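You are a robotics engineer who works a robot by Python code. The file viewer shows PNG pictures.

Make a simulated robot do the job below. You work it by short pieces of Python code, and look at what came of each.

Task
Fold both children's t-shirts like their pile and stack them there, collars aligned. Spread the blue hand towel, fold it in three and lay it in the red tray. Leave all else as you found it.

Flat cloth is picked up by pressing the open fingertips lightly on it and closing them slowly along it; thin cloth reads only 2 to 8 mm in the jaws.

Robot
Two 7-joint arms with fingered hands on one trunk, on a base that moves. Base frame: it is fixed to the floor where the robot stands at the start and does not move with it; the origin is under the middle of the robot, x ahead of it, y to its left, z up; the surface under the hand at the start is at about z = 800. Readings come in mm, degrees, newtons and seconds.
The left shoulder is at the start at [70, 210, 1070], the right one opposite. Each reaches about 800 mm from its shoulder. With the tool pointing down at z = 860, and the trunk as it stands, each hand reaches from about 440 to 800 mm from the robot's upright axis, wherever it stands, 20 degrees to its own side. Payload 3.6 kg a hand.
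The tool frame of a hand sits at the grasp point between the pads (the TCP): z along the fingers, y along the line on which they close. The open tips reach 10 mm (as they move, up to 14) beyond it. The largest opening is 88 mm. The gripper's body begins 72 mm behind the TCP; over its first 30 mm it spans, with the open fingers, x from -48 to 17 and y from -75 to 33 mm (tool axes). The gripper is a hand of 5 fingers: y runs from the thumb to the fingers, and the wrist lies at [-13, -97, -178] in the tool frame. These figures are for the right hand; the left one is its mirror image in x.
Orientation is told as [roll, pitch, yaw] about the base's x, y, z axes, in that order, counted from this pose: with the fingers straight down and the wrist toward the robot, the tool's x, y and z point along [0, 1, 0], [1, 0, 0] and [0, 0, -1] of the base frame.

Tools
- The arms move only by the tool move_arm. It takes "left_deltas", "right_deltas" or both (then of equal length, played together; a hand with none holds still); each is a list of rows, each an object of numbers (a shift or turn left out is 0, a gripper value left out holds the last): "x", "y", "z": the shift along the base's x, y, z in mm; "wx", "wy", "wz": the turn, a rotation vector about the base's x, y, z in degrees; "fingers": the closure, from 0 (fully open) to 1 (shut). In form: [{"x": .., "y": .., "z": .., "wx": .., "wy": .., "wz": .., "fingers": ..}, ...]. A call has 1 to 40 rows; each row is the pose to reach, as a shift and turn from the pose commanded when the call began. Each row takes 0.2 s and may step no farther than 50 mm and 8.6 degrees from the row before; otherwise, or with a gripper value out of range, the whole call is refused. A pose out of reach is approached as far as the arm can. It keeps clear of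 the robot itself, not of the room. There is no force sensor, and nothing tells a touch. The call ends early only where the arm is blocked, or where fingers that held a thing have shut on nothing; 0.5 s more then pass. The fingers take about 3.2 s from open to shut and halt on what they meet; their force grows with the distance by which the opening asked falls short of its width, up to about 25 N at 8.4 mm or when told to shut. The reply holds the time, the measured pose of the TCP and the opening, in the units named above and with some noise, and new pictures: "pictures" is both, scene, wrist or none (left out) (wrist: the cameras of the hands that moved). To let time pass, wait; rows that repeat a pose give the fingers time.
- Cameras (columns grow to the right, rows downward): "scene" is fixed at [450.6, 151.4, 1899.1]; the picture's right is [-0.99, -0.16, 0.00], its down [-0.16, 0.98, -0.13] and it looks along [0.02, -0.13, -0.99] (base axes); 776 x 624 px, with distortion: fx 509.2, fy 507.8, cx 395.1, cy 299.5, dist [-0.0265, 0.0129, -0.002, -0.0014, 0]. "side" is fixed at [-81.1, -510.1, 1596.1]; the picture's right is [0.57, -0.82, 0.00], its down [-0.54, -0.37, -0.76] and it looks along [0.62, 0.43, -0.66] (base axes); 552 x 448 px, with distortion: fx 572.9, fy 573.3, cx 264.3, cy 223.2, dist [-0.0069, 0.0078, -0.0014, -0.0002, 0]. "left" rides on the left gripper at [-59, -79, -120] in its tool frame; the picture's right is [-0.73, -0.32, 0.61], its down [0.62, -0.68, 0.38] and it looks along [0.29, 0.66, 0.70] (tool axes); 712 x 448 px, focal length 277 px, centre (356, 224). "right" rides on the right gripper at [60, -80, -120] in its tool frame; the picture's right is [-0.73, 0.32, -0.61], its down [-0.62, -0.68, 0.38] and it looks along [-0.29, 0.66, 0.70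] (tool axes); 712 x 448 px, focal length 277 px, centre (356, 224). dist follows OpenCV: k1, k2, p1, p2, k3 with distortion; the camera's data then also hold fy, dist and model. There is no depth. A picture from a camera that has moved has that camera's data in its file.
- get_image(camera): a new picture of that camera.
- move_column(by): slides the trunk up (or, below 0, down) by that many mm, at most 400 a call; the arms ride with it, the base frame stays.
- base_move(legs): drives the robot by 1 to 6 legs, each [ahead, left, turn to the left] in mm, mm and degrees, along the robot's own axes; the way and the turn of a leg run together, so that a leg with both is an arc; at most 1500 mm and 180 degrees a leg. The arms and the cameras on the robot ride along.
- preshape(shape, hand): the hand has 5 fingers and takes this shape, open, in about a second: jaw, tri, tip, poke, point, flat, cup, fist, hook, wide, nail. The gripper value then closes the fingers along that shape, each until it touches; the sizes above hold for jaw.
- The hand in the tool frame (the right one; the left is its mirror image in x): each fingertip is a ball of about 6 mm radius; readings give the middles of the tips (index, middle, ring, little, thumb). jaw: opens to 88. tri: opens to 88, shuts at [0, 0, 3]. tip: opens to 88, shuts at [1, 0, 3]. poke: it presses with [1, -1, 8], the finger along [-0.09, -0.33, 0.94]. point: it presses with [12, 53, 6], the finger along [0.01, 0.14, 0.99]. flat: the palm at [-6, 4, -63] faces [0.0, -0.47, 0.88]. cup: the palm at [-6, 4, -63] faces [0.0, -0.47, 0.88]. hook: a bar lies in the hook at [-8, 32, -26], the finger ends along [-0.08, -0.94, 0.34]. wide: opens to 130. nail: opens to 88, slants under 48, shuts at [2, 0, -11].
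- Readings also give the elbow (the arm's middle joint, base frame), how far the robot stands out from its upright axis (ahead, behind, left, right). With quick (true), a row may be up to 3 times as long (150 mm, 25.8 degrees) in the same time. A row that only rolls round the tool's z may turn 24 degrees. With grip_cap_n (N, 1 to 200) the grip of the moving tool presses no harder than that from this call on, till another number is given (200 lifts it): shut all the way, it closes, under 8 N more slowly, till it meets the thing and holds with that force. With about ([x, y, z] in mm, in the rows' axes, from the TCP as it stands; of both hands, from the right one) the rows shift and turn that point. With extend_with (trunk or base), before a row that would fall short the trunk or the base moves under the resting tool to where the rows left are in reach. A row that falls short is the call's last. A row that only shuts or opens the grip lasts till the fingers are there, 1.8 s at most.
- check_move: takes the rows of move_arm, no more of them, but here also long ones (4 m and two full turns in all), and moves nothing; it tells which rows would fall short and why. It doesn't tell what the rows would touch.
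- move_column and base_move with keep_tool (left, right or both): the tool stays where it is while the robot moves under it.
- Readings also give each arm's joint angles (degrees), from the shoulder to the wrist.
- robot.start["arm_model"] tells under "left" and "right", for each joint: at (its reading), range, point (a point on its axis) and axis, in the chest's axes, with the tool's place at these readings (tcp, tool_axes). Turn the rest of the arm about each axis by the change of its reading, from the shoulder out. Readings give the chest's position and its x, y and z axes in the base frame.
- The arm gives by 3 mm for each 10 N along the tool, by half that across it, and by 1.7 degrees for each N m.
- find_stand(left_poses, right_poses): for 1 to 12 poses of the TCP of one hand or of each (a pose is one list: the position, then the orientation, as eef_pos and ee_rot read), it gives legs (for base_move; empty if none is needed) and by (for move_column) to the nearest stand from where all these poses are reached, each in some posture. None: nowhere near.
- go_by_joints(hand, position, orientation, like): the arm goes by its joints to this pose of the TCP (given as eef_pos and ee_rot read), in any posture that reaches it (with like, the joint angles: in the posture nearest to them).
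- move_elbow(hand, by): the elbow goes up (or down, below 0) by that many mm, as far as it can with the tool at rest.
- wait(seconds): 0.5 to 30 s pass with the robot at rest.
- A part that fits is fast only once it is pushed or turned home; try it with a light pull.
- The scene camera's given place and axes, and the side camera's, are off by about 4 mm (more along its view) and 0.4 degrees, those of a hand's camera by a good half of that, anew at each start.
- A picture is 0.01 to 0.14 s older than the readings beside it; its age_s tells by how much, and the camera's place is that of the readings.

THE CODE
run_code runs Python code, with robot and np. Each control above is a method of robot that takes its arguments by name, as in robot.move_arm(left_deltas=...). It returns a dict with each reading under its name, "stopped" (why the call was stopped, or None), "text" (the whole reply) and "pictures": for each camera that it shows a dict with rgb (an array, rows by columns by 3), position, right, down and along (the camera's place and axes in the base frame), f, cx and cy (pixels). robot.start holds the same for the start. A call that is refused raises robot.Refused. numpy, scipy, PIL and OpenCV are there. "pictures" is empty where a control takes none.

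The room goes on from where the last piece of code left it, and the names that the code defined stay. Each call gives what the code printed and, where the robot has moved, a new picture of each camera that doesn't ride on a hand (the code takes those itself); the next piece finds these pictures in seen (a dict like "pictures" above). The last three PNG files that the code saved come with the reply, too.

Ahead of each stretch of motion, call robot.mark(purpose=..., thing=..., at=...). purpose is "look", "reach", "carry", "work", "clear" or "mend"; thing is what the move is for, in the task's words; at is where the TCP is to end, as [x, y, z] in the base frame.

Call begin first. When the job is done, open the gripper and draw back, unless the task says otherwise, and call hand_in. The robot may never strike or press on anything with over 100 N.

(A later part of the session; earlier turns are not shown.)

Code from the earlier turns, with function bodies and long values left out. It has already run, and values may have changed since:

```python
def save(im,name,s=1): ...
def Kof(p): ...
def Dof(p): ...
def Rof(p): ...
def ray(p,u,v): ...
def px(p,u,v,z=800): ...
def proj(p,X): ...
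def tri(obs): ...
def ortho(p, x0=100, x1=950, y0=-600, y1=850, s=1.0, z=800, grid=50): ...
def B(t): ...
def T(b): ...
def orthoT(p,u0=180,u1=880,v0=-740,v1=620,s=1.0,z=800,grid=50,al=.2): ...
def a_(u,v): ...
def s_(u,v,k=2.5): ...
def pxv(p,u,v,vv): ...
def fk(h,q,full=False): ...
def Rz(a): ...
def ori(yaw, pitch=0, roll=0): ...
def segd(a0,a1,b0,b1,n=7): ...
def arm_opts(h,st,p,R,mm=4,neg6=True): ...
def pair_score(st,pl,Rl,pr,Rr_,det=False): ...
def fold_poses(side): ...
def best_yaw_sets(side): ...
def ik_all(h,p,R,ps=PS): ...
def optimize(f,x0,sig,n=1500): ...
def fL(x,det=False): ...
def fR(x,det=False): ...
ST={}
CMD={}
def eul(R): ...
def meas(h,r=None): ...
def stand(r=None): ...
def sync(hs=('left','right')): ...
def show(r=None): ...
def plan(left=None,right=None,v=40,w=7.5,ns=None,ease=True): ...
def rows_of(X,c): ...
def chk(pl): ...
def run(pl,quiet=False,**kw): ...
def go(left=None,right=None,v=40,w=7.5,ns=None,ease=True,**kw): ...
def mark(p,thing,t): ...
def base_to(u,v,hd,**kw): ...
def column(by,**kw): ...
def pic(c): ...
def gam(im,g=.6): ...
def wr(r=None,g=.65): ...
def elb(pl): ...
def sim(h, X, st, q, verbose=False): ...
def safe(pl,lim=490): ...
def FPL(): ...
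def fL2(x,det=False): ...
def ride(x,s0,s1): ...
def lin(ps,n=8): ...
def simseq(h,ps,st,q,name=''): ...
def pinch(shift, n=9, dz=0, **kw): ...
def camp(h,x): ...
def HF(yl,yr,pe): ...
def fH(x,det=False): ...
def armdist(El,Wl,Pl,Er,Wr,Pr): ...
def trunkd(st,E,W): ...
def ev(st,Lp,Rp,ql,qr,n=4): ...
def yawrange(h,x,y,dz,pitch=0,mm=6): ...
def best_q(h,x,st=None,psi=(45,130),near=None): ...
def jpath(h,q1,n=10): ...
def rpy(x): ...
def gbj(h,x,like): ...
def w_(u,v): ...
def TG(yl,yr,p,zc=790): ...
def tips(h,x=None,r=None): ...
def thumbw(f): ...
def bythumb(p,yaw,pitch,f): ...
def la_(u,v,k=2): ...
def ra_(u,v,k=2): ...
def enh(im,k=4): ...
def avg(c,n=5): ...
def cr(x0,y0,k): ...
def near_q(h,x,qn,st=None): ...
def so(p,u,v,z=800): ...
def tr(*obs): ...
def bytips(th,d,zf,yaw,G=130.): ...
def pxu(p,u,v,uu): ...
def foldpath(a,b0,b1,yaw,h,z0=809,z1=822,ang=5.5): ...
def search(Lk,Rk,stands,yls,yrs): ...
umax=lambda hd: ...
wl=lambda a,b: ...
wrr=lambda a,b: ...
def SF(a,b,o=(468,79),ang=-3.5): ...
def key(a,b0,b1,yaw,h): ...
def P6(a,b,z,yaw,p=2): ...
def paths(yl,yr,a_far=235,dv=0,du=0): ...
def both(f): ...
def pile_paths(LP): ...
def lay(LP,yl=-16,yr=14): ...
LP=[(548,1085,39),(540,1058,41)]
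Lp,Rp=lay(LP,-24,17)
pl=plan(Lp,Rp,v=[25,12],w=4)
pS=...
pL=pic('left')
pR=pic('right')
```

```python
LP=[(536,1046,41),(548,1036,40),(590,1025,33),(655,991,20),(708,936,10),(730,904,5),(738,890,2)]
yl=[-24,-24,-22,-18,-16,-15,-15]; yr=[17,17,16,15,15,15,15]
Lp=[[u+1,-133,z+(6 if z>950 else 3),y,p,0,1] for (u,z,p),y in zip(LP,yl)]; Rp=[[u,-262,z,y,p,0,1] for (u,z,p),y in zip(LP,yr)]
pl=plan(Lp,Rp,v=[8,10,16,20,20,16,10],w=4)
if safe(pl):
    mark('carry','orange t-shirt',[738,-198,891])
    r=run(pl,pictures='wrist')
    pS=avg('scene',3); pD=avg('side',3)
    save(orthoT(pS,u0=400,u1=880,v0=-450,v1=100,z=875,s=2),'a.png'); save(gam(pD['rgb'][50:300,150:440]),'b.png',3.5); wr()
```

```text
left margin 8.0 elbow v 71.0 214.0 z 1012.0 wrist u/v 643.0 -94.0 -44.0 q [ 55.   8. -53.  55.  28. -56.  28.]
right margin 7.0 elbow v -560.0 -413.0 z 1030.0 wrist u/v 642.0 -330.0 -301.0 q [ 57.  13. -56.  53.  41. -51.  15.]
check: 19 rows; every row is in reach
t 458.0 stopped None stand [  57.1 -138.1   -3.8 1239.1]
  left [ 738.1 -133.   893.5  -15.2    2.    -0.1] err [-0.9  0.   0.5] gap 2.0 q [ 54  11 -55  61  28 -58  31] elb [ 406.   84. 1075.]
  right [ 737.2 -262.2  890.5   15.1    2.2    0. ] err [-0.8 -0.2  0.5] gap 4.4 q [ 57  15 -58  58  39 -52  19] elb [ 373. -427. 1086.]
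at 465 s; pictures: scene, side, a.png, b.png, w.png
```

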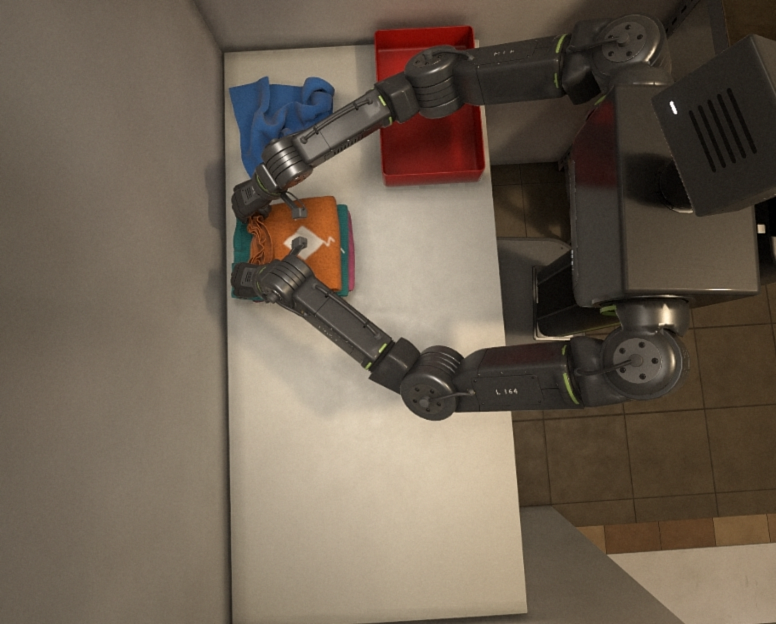

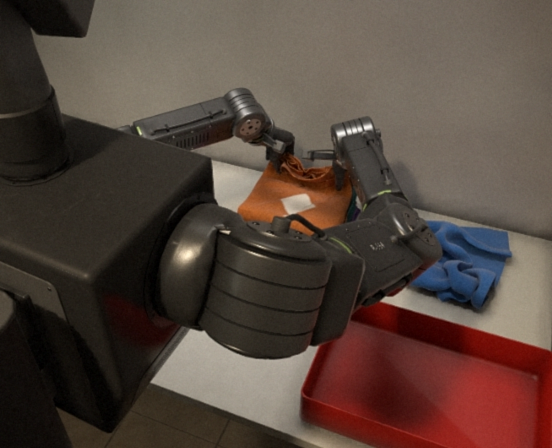

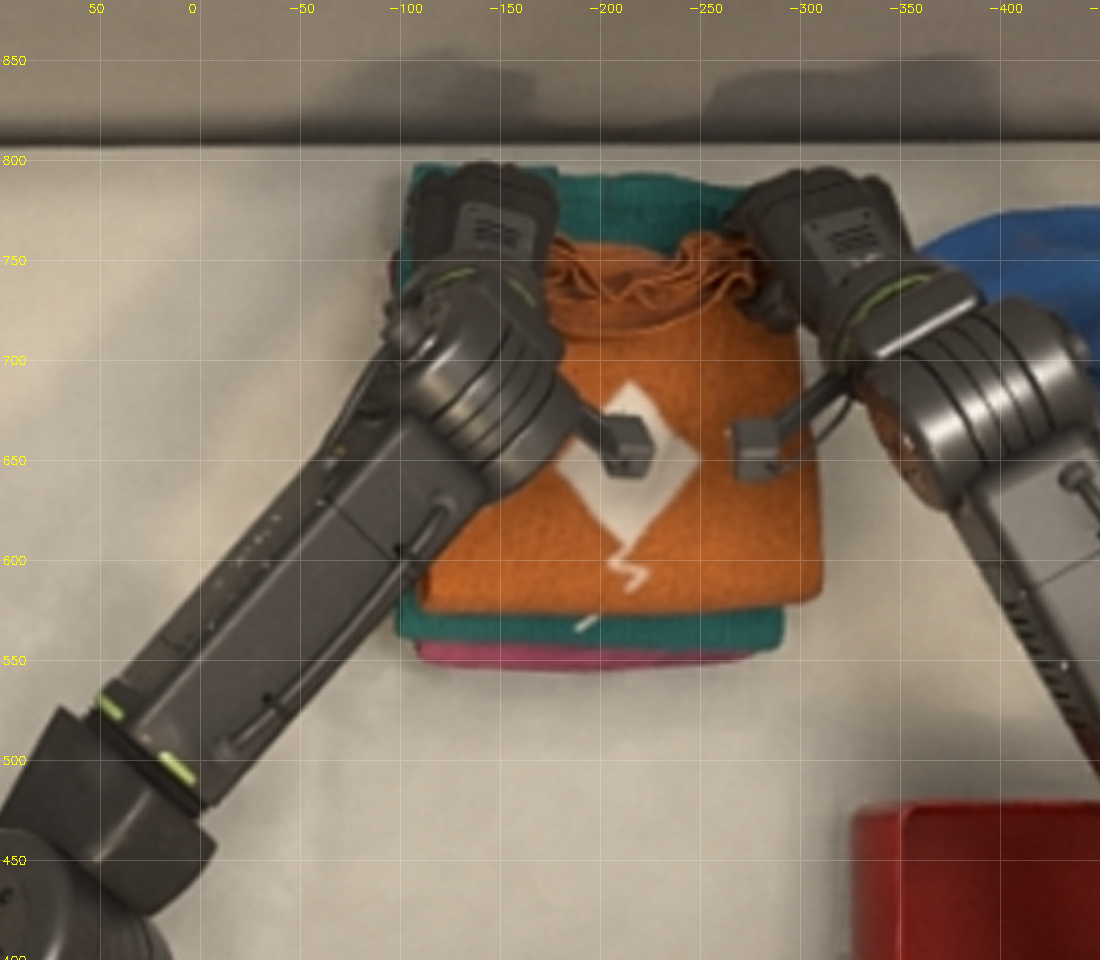

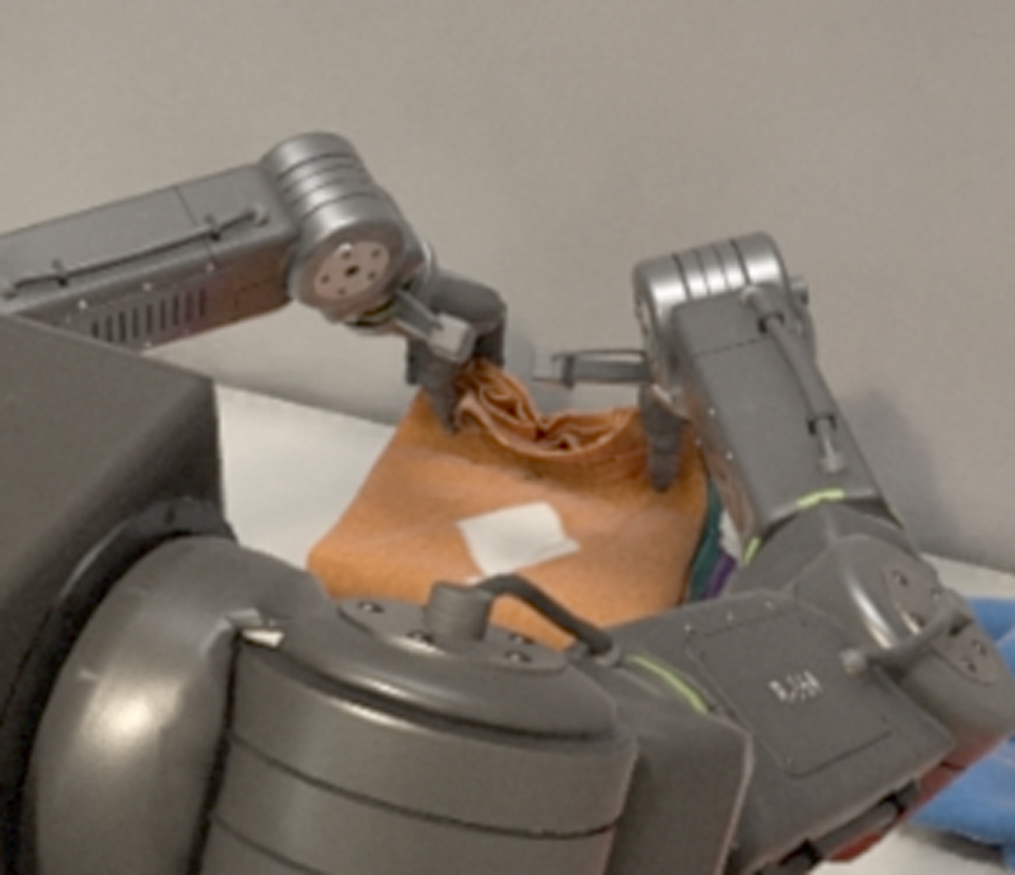

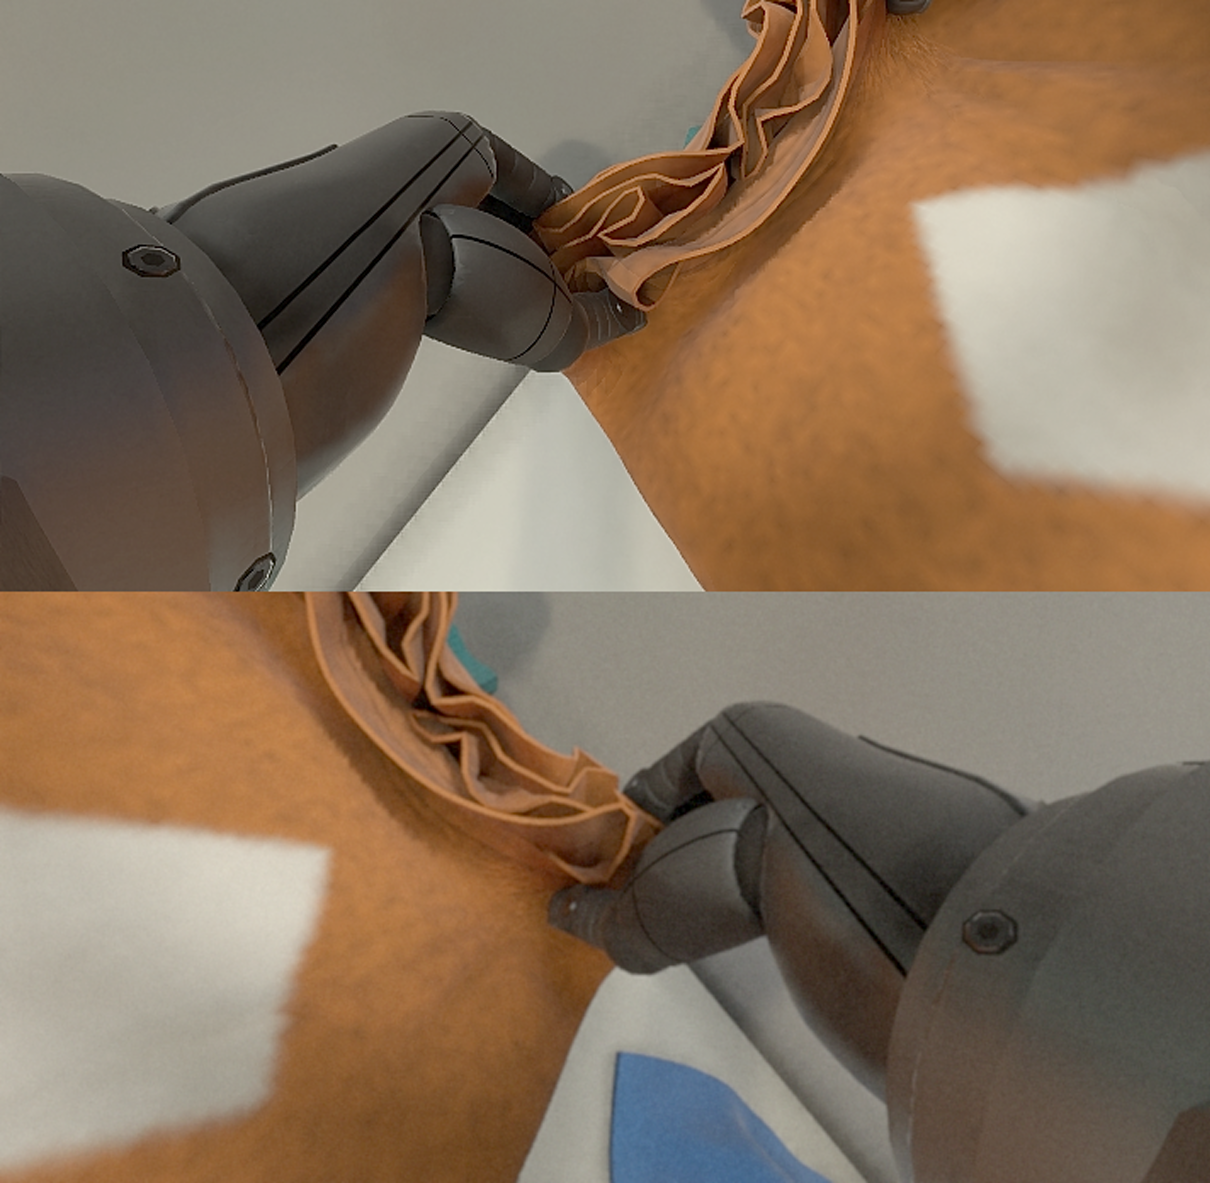

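```python
p0=robot.start['pictures']['scene']
a=orthoT(p0,u0=500,u1=860,v0=-350,v1=-50,z=838,s=2); b=orthoT(pS,u0=500,u1=860,v0=-350,v1=-50,z=838,s=2); c=orthoT(pS,u0=500,u1=860,v0=-350,v1=-50,z=885,s=2)
save(np.hstack([a,b,c]),'a.png')
pL=pic('left');pR=pic('right')
print('diamond top',tr((pL,*wl(915,203)),(pR,*wrr(330,850)),so(pS,689,-215,875)))
print('diamond R',tr((pR,*wrr(272,1100)),so(pS,650,-250,875),(pD,150+578/3.5,50+548/3.5)))
print('diamond L',tr((pL,*wl(995,470)),(pD,150+458/3.5,50+522/3.5)))
```

```text
diamond top (array([ 685.2, -206.9,  893.6]), [3.8, 2.2, 3.1])
diamond R (array([ 647.5, -242.7,  891.9]), [3.6, 2.2, 1.5])
diamond L (array([ 648.5, -170.1,  887.1]), [2.4, 2.4])
at 469 s; pictures: a.png
```

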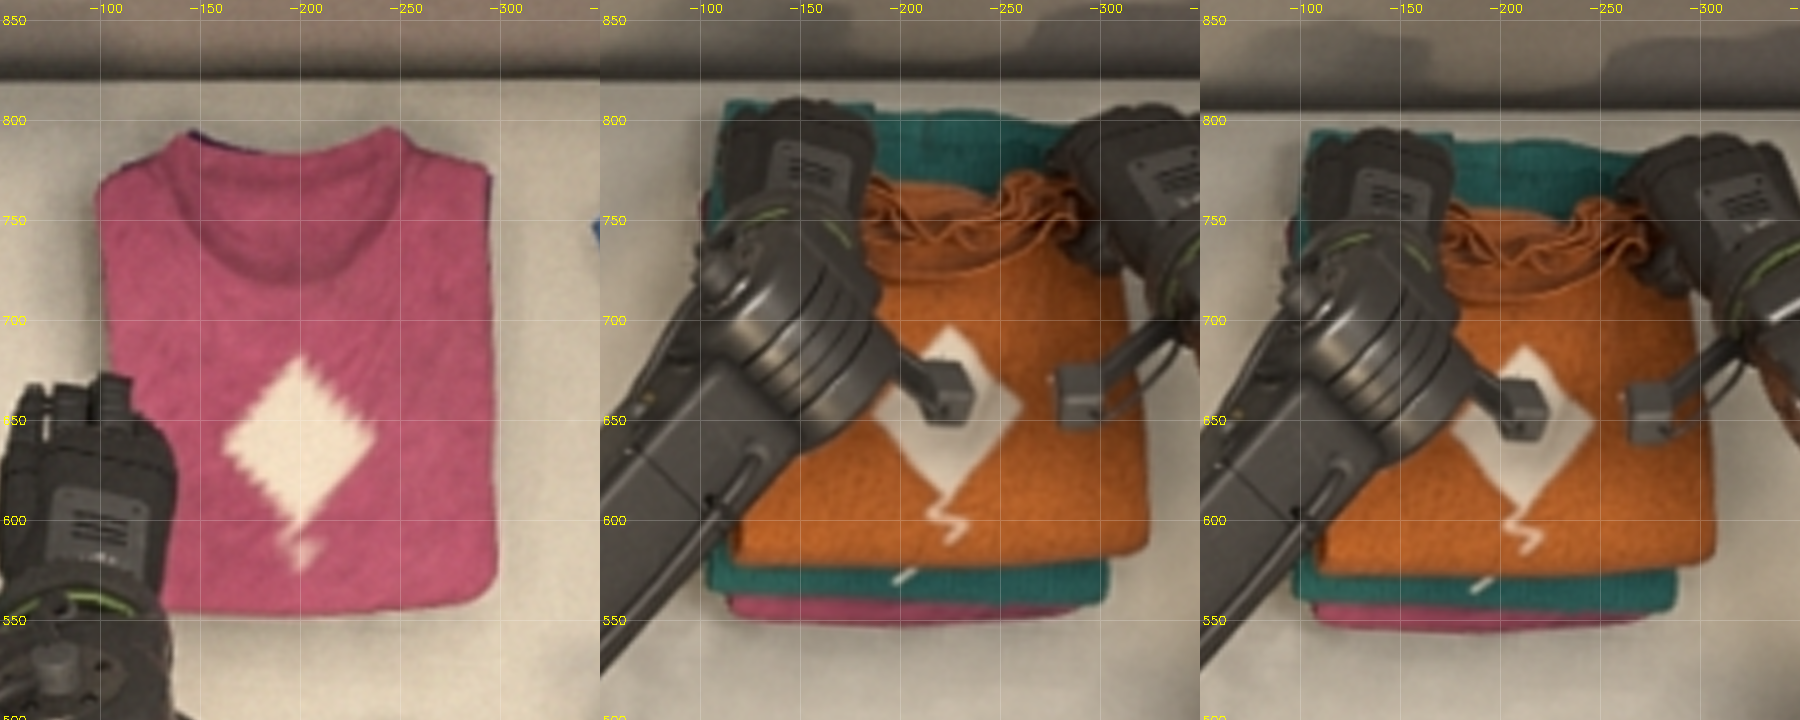

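```python
P=[(744,892,2,.86),(754,895,2,.70),(762,899,2,.58)]
Lp=[[u+1,-133,z+3,-15,p,0,f] for u,z,p,f in P]; Rp=[[u,-262,z,15,p,0,f] for u,z,p,f in P]
pl=plan(Lp,Rp,v=10,w=4)
if safe(pl):
    mark('clear','orange t-shirt',[762,-198,900])
    r=run(pl,pictures='wrist')
    print(tips('left'),tips('right'))
    pS=avg('scene',3); pD=avg('side',3)
    save(orthoT(pS,u0=500,u1=880,v0=-400,v1=0,z=880,s=2),'a.png'); save(gam(pD['rgb'][100:260,220:400]),'b.png',5); wr()
```

```text
left margin 20.0 elbow v 50.0 70.0 z 1080.0 wrist u/v 667.0 -94.0 -94.0 q [ 60.   4. -53.  44.  31. -53.  24.]
right margin 17.0 elbow v -412.0 -387.0 z 1091.0 wrist u/v 666.0 -301.0 -301.0 q [ 62.   8. -57.  40.  45. -47.   9.]
check: 8 rows; every row is in reach
t 475.5 stopped None stand [  57.1 -138.1   -3.8 1239.1]
  left [ 762.9 -133.7  901.9  -15.2    2.    -0.1] err [-0.1 -0.7 -0.1] gap 53.9 q [ 58   7 -54  51  30 -55  27] elb [ 416.   63. 1092.]
  right [ 761.5 -261.9  899.3   15.1    2.2   -0.1] err [-0.5  0.1  0.3] gap 55.0 q [ 61  10 -57  47  42 -50  13] elb [ 388. -403. 1103.]
[[ 793.5 -147.7  899.8]
 [ 797.2 -133.3  899.8]
 [ 801.9 -120.5  903.7]
 [ 805.2 -107.4  913.1]
 [ 730.3 -124.6  898.8]] [[ 791.9 -249.5  896.7]
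 [ 796.5 -261.8  897.3]
 [ 800.7 -275.4  901.2]
 [ 804.2 -288.5  910.5]
 [ 728.2 -270.4  896.1]]
at 476 s; pictures: scene, side, a.png, b.png, w.png
```

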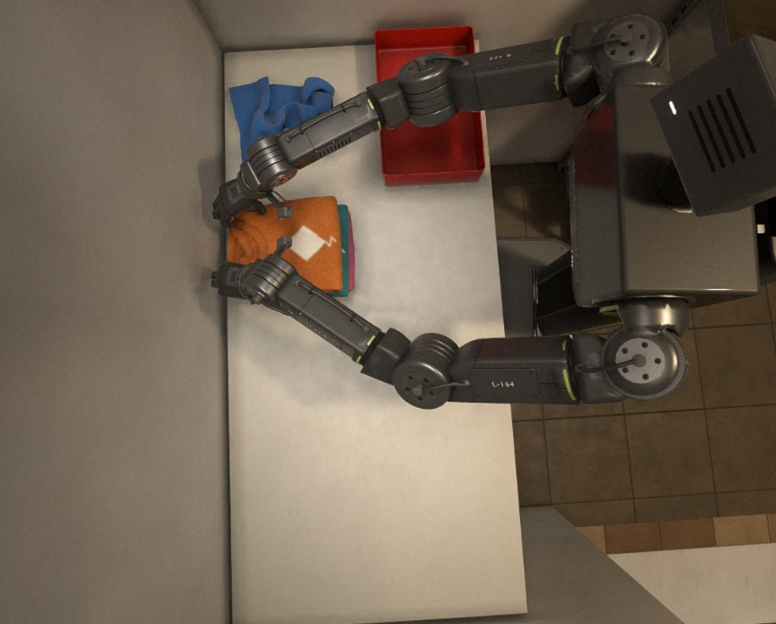

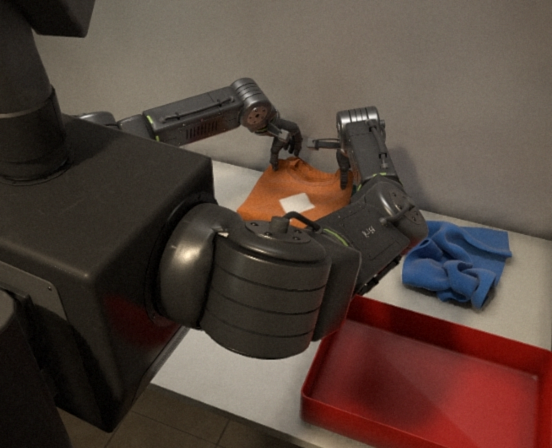

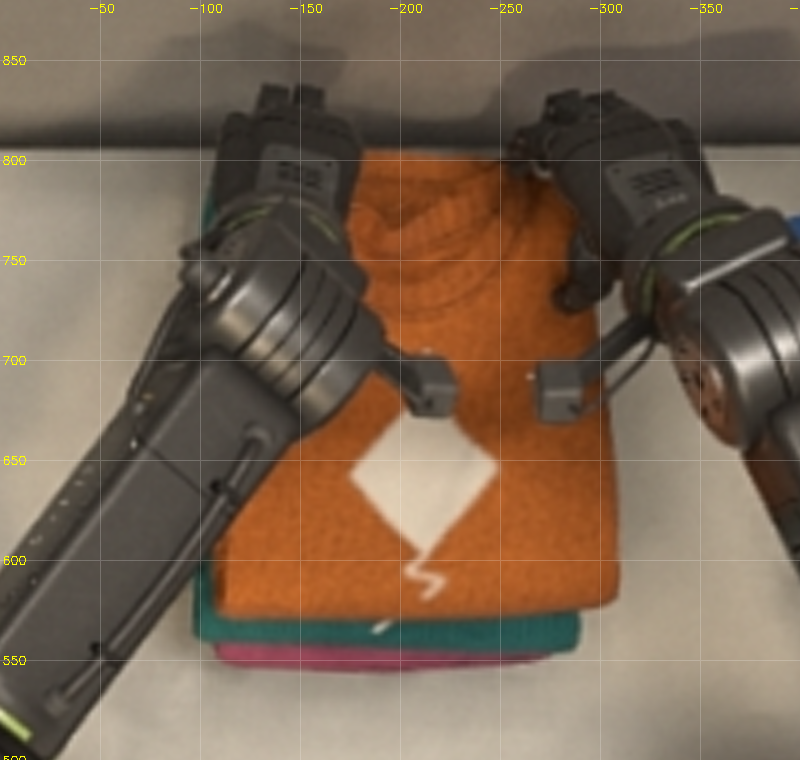

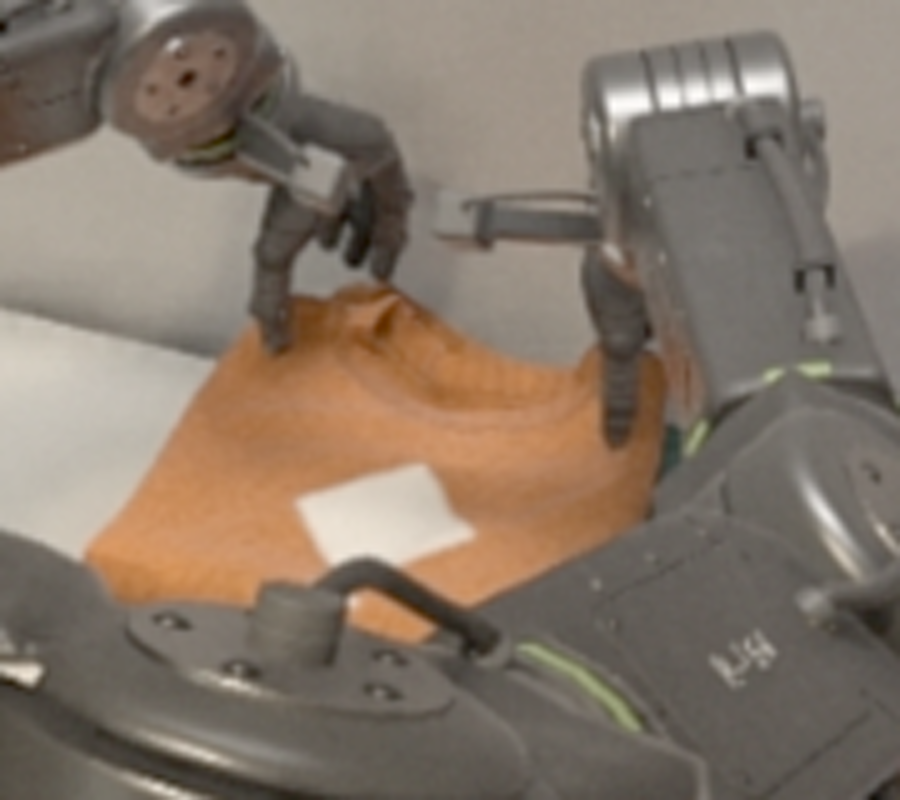

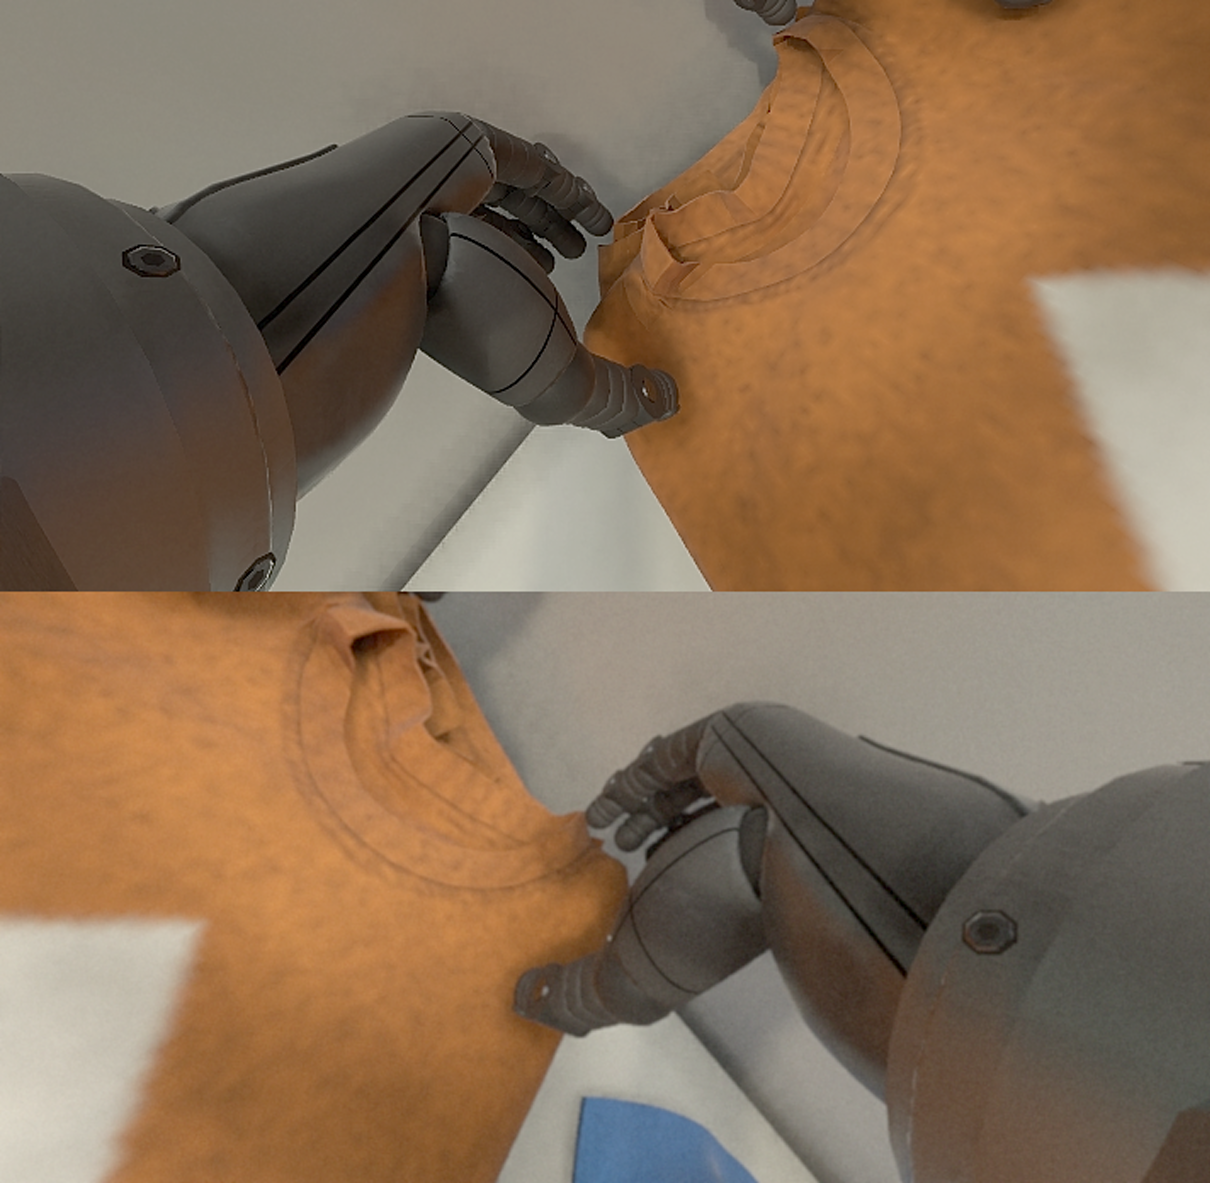

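```python
ql=np.array(ST['r']['left_joint angles']); qr=np.array(ST['r']['right_joint angles'])
for st in [(20,-140,-35,1239),(20,-140,-35,1180),(20,-140,-35,1140),(20,-160,-35,1180),(15,-150,-40,1180),(15,-170,-40,1180),(25,-170,-30,1180),(15,-170,-40,1239)]:
    for yaw in (-35,-20,-5,10):
        s=sim('left',lin([[700,-380,950,yaw,10,0],[755,-385,850,yaw,2,0],[755,-385,808,yaw,2,0]]),np.array(st,float),ql)
        print(st,yaw,None if s is None else (s[0].min().round(),s[1][-1].round(),s[2].round()))
```

```text
(20, -140, -35, 1239) -35 None
(20, -140, -35, 1239) -20 None
(20, -140, -35, 1239) -5 None
(20, -140, -35, 1239) 10 None
(20, -140, -35, 1180) -35 None
(20, -140, -35, 1180) -20 None
(20, -140, -35, 1180) -5 None
(20, -140, -35, 1180) 10 None
(20, -140, -35, 1140) -35 (np.float64(10.0), array([ 457., -130., 1034.]), array([ 66.,  13., -52.,  28.,  43., -45.,  13.]))
(20, -140, -35, 1140) -20 (np.float64(1.0), array([ 449., -144., 1030.]), array([ 65.,  10., -47.,  29.,  25., -51.,  35.]))
(20, -140, -35, 1140) -5 None
(20, -140, -35, 1140) 10 None
(20, -160, -35, 1180) -35 (np.float64(9.0), array([ 453., -144., 1057.]), array([ 63.,  14., -51.,  26.,  44., -40.,  10.]))
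(20, -160, -35, 1180) -20 (np.float64(6.0), array([ 448., -153., 1055.]), array([ 63.,  12., -53.,  27.,  29., -45.,  36.]))
(20, -160, -35, 1180) -5 None
(20, -160, -35, 1180) 10 None
(15, -150, -40, 1180) -35 (np.float64(14.0), array([ 462., -129., 1045.]), array([ 59.,  22., -48.,  35.,  41., -43.,  15.]))
(15, -150, -40, 1180) -20 (np.float64(5.0), array([ 457., -139., 1043.]), array([ 59.,  20., -49.,  36.,  27., -49.,  39.]))
(15, -150, -40, 1180) -5 (np.float64(1.0), array([ 458., -164., 1070.]), array([ 67.,  17., -76.,  28.,  38., -51.,  63.]))
(15, -150, -40, 1180) 10 None
(15, -170, -40, 1180) -35 (np.float64(13.0), array([ 464., -122., 1034.]), array([ 55.,  26., -46.,  42.,  40., -46.,  16.]))
(15, -170, -40, 1180) -20 (np.float64(4.0), array([ 460., -132., 1032.]), array([ 55.,  24., -47.,  44.,  26., -51.,  39.]))
(15, -170, -40, 1180) -5 (np.float64(0.0), array([ 470., -150., 1064.]), array([ 65.,  24., -75.,  39.,  36., -54.,  66.]))
(15, -170, -40, 1180) 10 (np.float64(0.0), array([ 417., -227., 1046.]), array([ 59.,  -1.,  19.,  25., -48., -57.,  54.]))
(25, -170, -30, 1180) -35 None
(25, -170, -30, 1180) -20 None
(25, -170, -30, 1180) -5 None
(25, -170, -30, 1180) 10 None
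(15, -170, -40, 1239) -35 None
(15, -170, -40, 1239) -20 (np.float64(4.0), array([ 442., -184., 1098.]), array([ 59.,  14., -49.,  18.,  29., -35.,  34.]))
(15, -170, -40, 1239) -5 None
(15, -170, -40, 1239) 10 None
at 476 s; pictures: none, as the robot has not moved
```

```python
s0=stand()
for st in [(15,-170,-40,1200),(12,-170,-44,1239),(12,-170,-44,1200),(12,-185,-44,1239),(10,-180,-48,1239),(10,-160,-48,1239)]:
    st=np.array(st,float)
    s=sim('left',lin([[700,-360,960,-35,15,0],[755,-385,850,-30,2,0],[755,-385,808,-30,2,0]]),st,ql)
    print(st,None if s is None else (s[0].min().round(),s[1][-1].round(),s[2].round()))
    for loc in [(560,-20,1000,25,25),(620,0,1000,25,20),(520,20,1000,30,35)]:
        x=np.r_[Rz(st[2])@np.array([loc[0],loc[1],0])+[st[0],st[1],loc[2]],loc[3]+st[2],loc[4],0,0]
        x0=ride(x,st,s0); s=sim('right',lin([CMD['right'][:6],x0[:6]]),s0,qr); E=ride(np.r_[s[1][-1],0],s0,st)
        print('    ',loc,x[:3].round(),'margin',s[0].min().round(),'elbow',E[:3].round(),s[2].round())
```

```text
[  15. -170.  -40. 1200.] (np.float64(16.0), array([ 462., -132., 1056.]), array([ 57.,  25., -53.,  38.,  39., -42.,  25.]))
     (560, -20, 1000, 25, 25) [ 431. -545. 1000.] margin 17.0 elbow [  12. -613. 1023.] [ 47.  30. -54. 114.  19. -64.  42.]
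     (620, 0, 1000, 25, 20) [ 490. -569. 1000.] margin 17.0 elbow [  67. -605. 1049.] [ 56.  22. -56.  95.  27. -62.  36.]
     (520, 20, 1000, 30, 35) [ 426. -489. 1000.] margin 17.0 elbow [  -1. -602. 1004.] [ 42.  30. -59. 121.   4. -57.  50.]
[  12. -170.  -44. 1239.] (np.float64(13.0), array([ 459., -149., 1082.]), array([ 53.,  26., -50.,  33.,  40., -36.,  23.]))
     (560, -20, 1000, 25, 25) [ 401. -573. 1000.] margin 17.0 elbow [ -32. -602. 1047.] [ 43.  30. -56. 111.  15. -59.  43.]
     (620, 0, 1000, 25, 20) [ 458. -601. 1000.] margin 17.0 elbow [  27. -601. 1072.] [ 52.  22. -57.  93.  24. -57.  36.]
     (520, 20, 1000, 30, 35) [ 400. -517. 1000.] margin 17.0 elbow [ -46. -591. 1031.] [ 38.  31. -62. 118.  -1. -52.  52.]
[  12. -170.  -44. 1200.] (np.float64(20.0), array([ 468., -123., 1047.]), array([ 52.,  31., -48.,  45.,  37., -44.,  28.]))
     (560, -20, 1000, 25, 25) [ 401. -573. 1000.] margin 17.0 elbow [ -22. -611. 1023.] [ 47.  30. -54. 114.  19. -64.  42.]
     (620, 0, 1000, 25, 20) [ 458. -601. 1000.] margin 17.0 elbow [  34. -608. 1049.] [ 56.  22. -56.  95.  27. -62.  36.]
     (520, 20, 1000, 30, 35) [ 400. -517. 1000.] margin 17.0 elbow [ -34. -600. 1004.] [ 42.  30. -59. 121.   4. -57.  50.]
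[  12. -185.  -44. 1239.] (np.float64(16.0), array([ 465., -141., 1081.]), array([ 52.,  30., -54.,  38.,  42., -37.,  27.]))
     (560, -20, 1000, 25, 25) [ 401. -588. 1000.] margin 17.0 elbow [ -32. -617. 1047.] [ 43.  30. -56. 111.  15. -59.  43.]
     (620, 0, 1000, 25, 20) [ 458. -616. 1000.] margin 17.0 elbow [  27. -616. 1072.] [ 52.  22. -57.  93.  24. -57.  36.]
     (520, 20, 1000, 30, 35) [ 400. -532. 1000.] margin 17.0 elbow [ -46. -606. 1031.] [ 38.  31. -62. 118.  -1. -52.  52.]
[  10. -180.  -48. 1239.] (np.float64(20.0), array([ 470., -133., 1076.]), array([ 47.,  36., -49.,  44.,  40., -38.,  29.]))
     (560, -20, 1000, 25, 25) [ 370. -610. 1000.] margin 17.0 elbow [ -64. -608. 1047.] [ 43.  30. -56. 111.  15. -59.  43.]
     (620, 0, 1000, 25, 20) [ 425. -641. 1000.] margin 17.0 elbow [  -5. -611. 1072.] [ 52.  22. -57.  93.  24. -57.  36.]
     (520, 20, 1000, 30, 35) [ 373. -553. 1000.] margin 17.0 elbow [ -77. -596. 1031.] [ 38.  31. -62. 118.  -1. -52.  52.]
[  10. -160.  -48. 1239.] (np.float64(16.0), array([ 468., -138., 1082.]), array([ 51.,  32., -52.,  38.,  41., -37.,  28.]))
     (560, -20, 1000, 25, 25) [ 370. -590. 1000.] margin 17.0 elbow [ -64. -588. 1047.] [ 43.  30. -56. 111.  15. -59.  43.]
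     (620, 0, 1000, 25, 20) [ 425. -621. 1000.] margin 17.0 elbow [  -5. -591. 1072.] [ 52.  22. -57.  93.  24. -57.  36.]
     (520, 20, 1000, 30, 35) [ 373. -533. 1000.] margin 17.0 elbow [ -77. -576. 1031.] [ 38.  31. -62. 118.  -1. -52.  52.]
at 476 s; pictures: none, as the robot has not moved
```

```python
stA=np.array([10,-165,-46,1239.]); s0=stand()
xl=ride([690,-350,975,-35,15,0,.66],stA,s0)
xr=np.r_[Rz(s0[2])@np.array([540,5,0])+[s0[0],s0[1],1010],27+s0[2],30,0,.58]
print(xl.round(),xr.round())
Lp=[[763,-133,925,-15,3,0,.58],[745,-105,965,-10,8,0,.6],xl]; Rp=[[762,-262,922,15,3,0,.58],[725,-250,970,17,12,0,.58],xr]
pl=plan(Lp,Rp,v=[14,30,42],w=6)
if safe(pl):
    mark('clear','orange t-shirt',xl)
    r=run(pl,pictures='wrist')
    pS=avg('scene',4); pD=avg('side',3)
    save(orthoT(pS,u0=500,u1=880,v0=-720,v1=-50,z=880,s=2),'a.png'); save(gam(pD['rgb'][100:340,220:540]),'b.png',4); wr()
```

```text
[685. 182. 975.   7.  15.   0.   1.] [ 596. -169. 1010.   23.   30.    0.    1.]
left margin 12.0 elbow v 52.0 301.0 z 1051.0 wrist u/v 667.0 -94.0 177.0 q [ 35.  55. -36.  98.  28. -57.  46.]
right margin 18.0 elbow v -495.0 -389.0 z 1042.0 wrist u/v 665.0 -302.0 -249.0 q [ 42.  30. -59. 115.   7. -57.  48.]
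check: 14 rows; every row is in reach
t 479.9 stopped None stand [  57.1 -138.1   -3.8 1238.6]
  left [684.1 181.8 975.2   7.   14.8  -0.1] err [-1.   0.3  0.1] gap 43.8 q [ 36  59 -39 101  29 -56  50] elb [ 282.  312. 1112.]
  right [ 595.4 -168.6 1010.1   23.4   29.9   -0.2] err [-0.9  0.3  0.1] gap 55.0 q [ 39  28 -56 118   6 -59  45] elb [ 297. -490. 1030.]
at 480 s; pictures: scene, side, a.png, b.png, w.png
```

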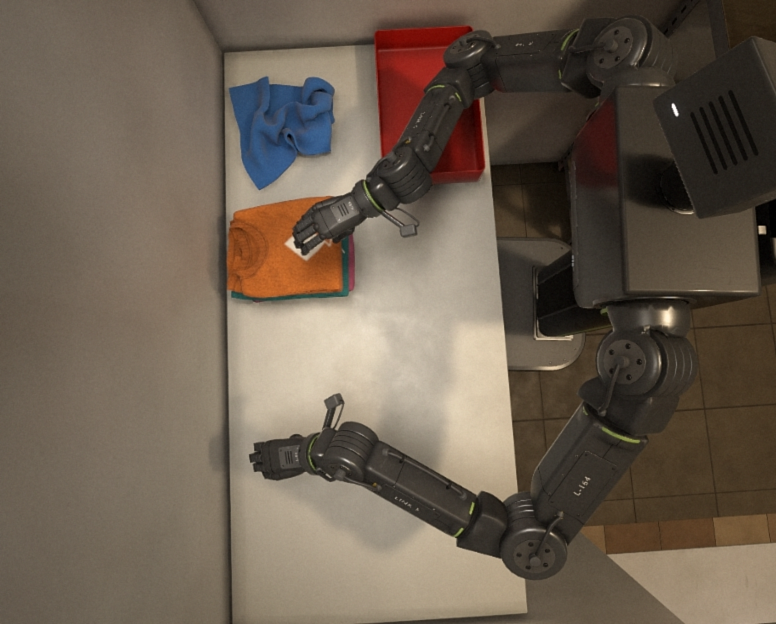

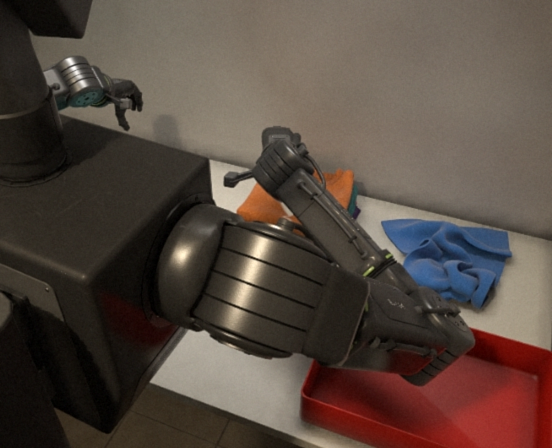

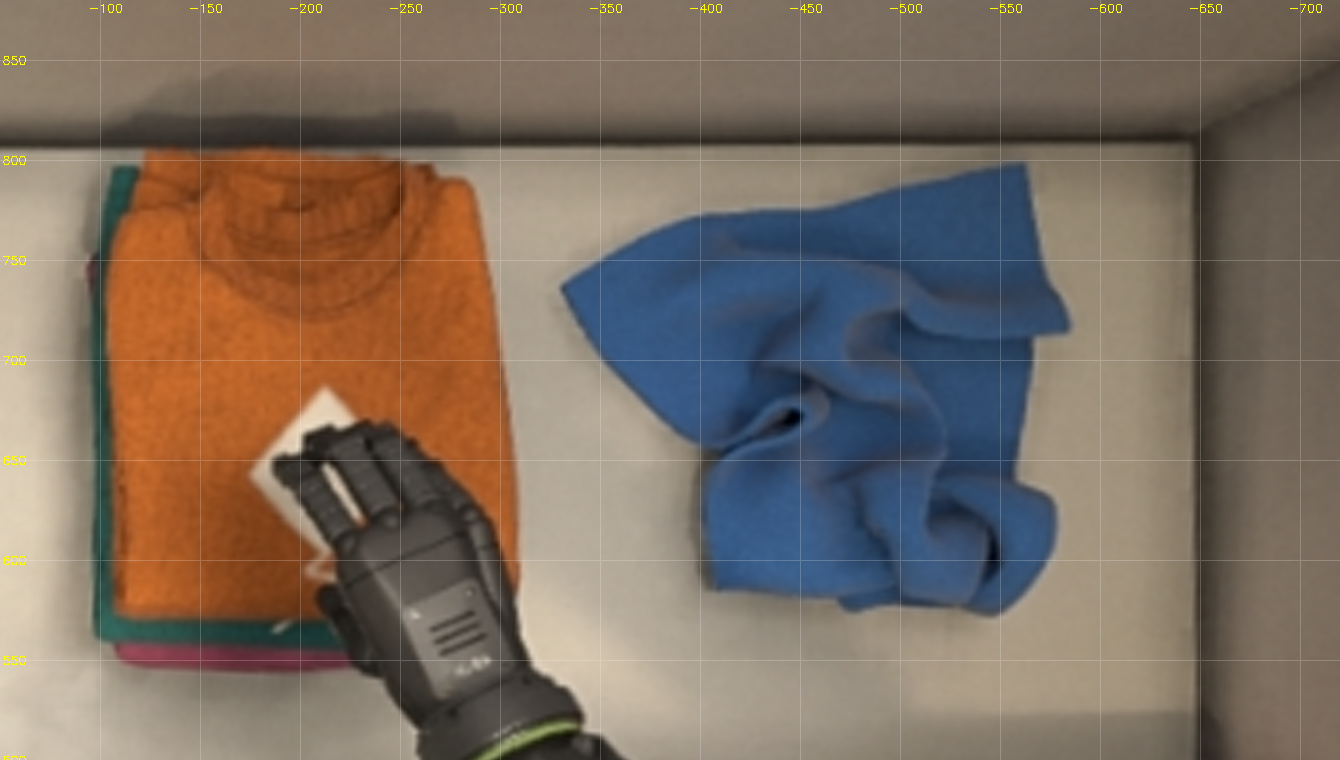

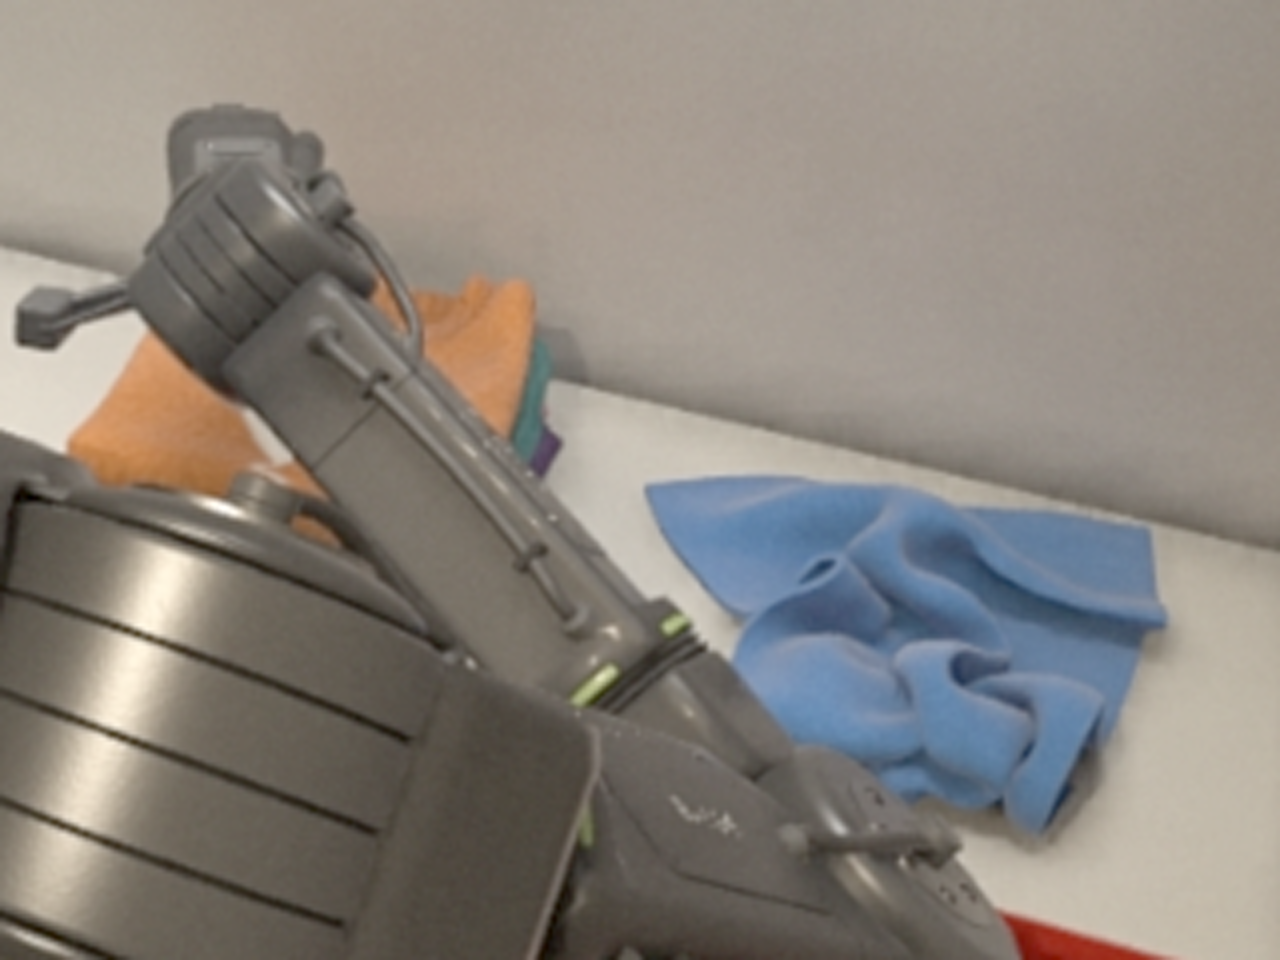

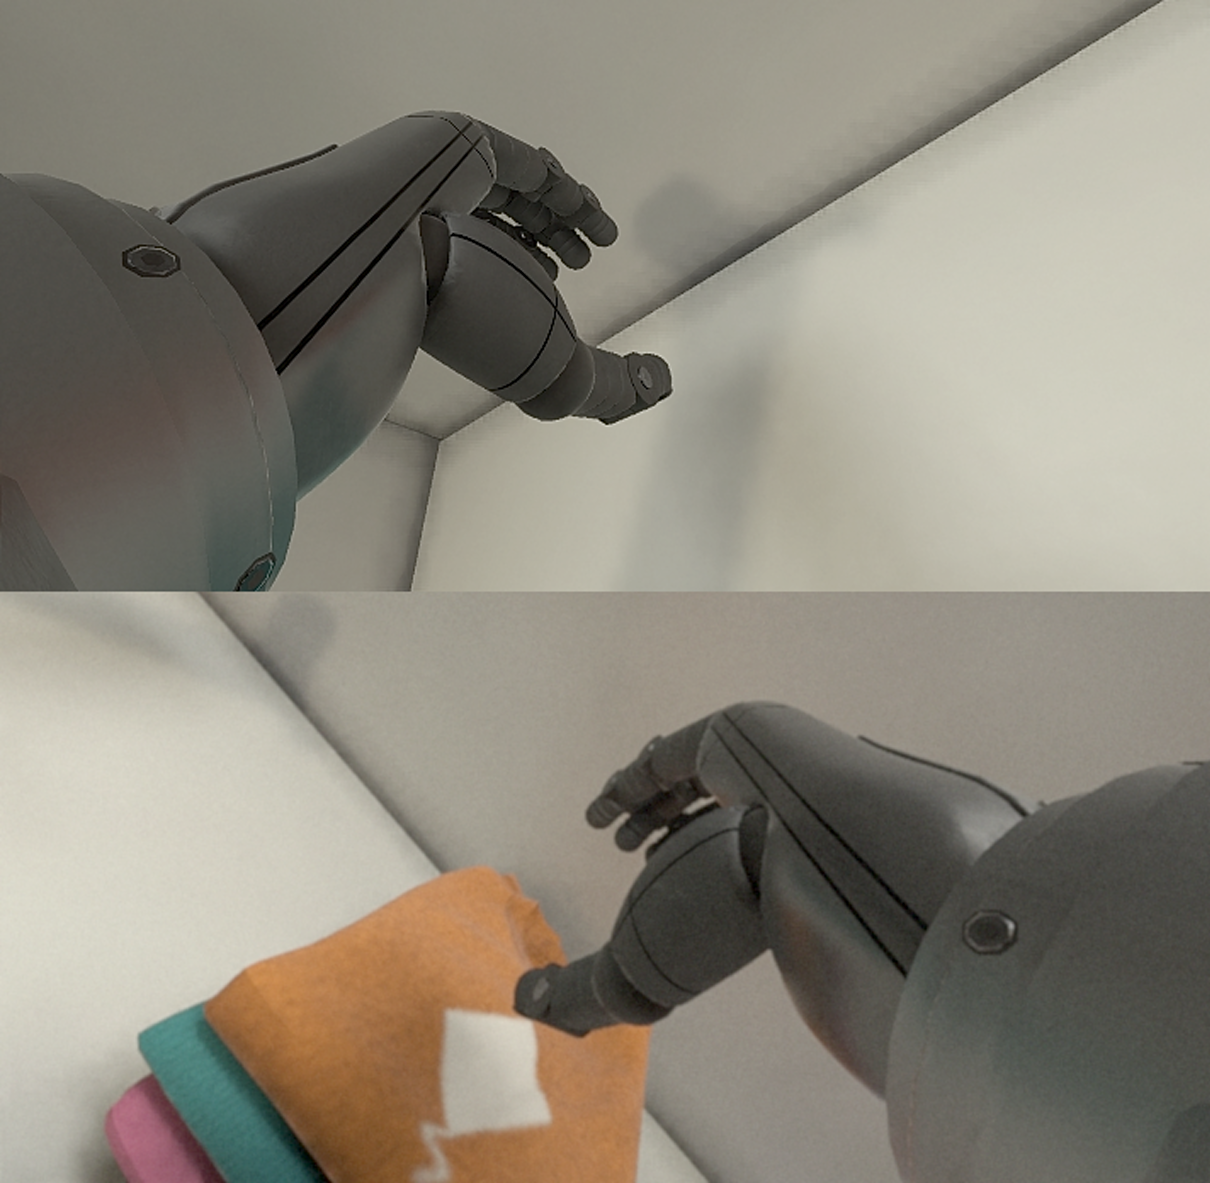

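```python
show(); print(CMD)
s=stand()
if abs(s[2]+3.8)<1:
    mark('reach','blue hand towel',[690,-350,975])
    r=base_to(10,-165,-46)
pS=avg('scene',4); pD=avg('side',3)
save(orthoT(pS,u0=500,u1=880,v0=-720,v1=-50,z=803,s=2),'a.png'); save(gam(pD['rgb'][100:340,220:540]),'b.png',4); wr()
```

```text
t 479.9 stopped None stand [  57.1 -138.1   -3.8 1238.6]
  left [684.1 181.8 975.2   7.   14.8  -0.1] err [-1.   0.3  0.1] gap 43.8 q [ 36  59 -39 101  29 -56  50] elb [ 282.  312. 1112.]
  right [ 595.4 -168.6 1010.1   23.4   29.9   -0.2] err [-0.9  0.3  0.1] gap 55.0 q [ 39  28 -56 118   6 -59  45] elb [ 297. -490. 1030.]
{'left': array([685.12740788, 181.58037985, 975.1       ,   7.2       ,  15.        ,   0.        ,   0.66      ]), 'right': array([ 596.25613576, -168.93966945, 1010.        ,   23.2       ,   30.        ,    0.        ,    0.58      ])}
t 482.4 stopped None stand [  16.6 -164.6  -46.1 1238.6]
  left [ 691.5 -343.1  974.8  -34.9   14.7   -0.1] err [0. 0. 0.] gap 43.8 q [ 36  59 -40 101  29 -56  50] elb [ 478.   22. 1111.]
  right [ 391.4 -544.3 1009.9  -18.5   29.9   -0.3] err [0. 0. 0.] gap 55.0 q [ 39  28 -56 118   6 -59  45] elb [ -46. -584. 1030.]
at 482 s; pictures: scene, side, a.png, b.png, w.png
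```

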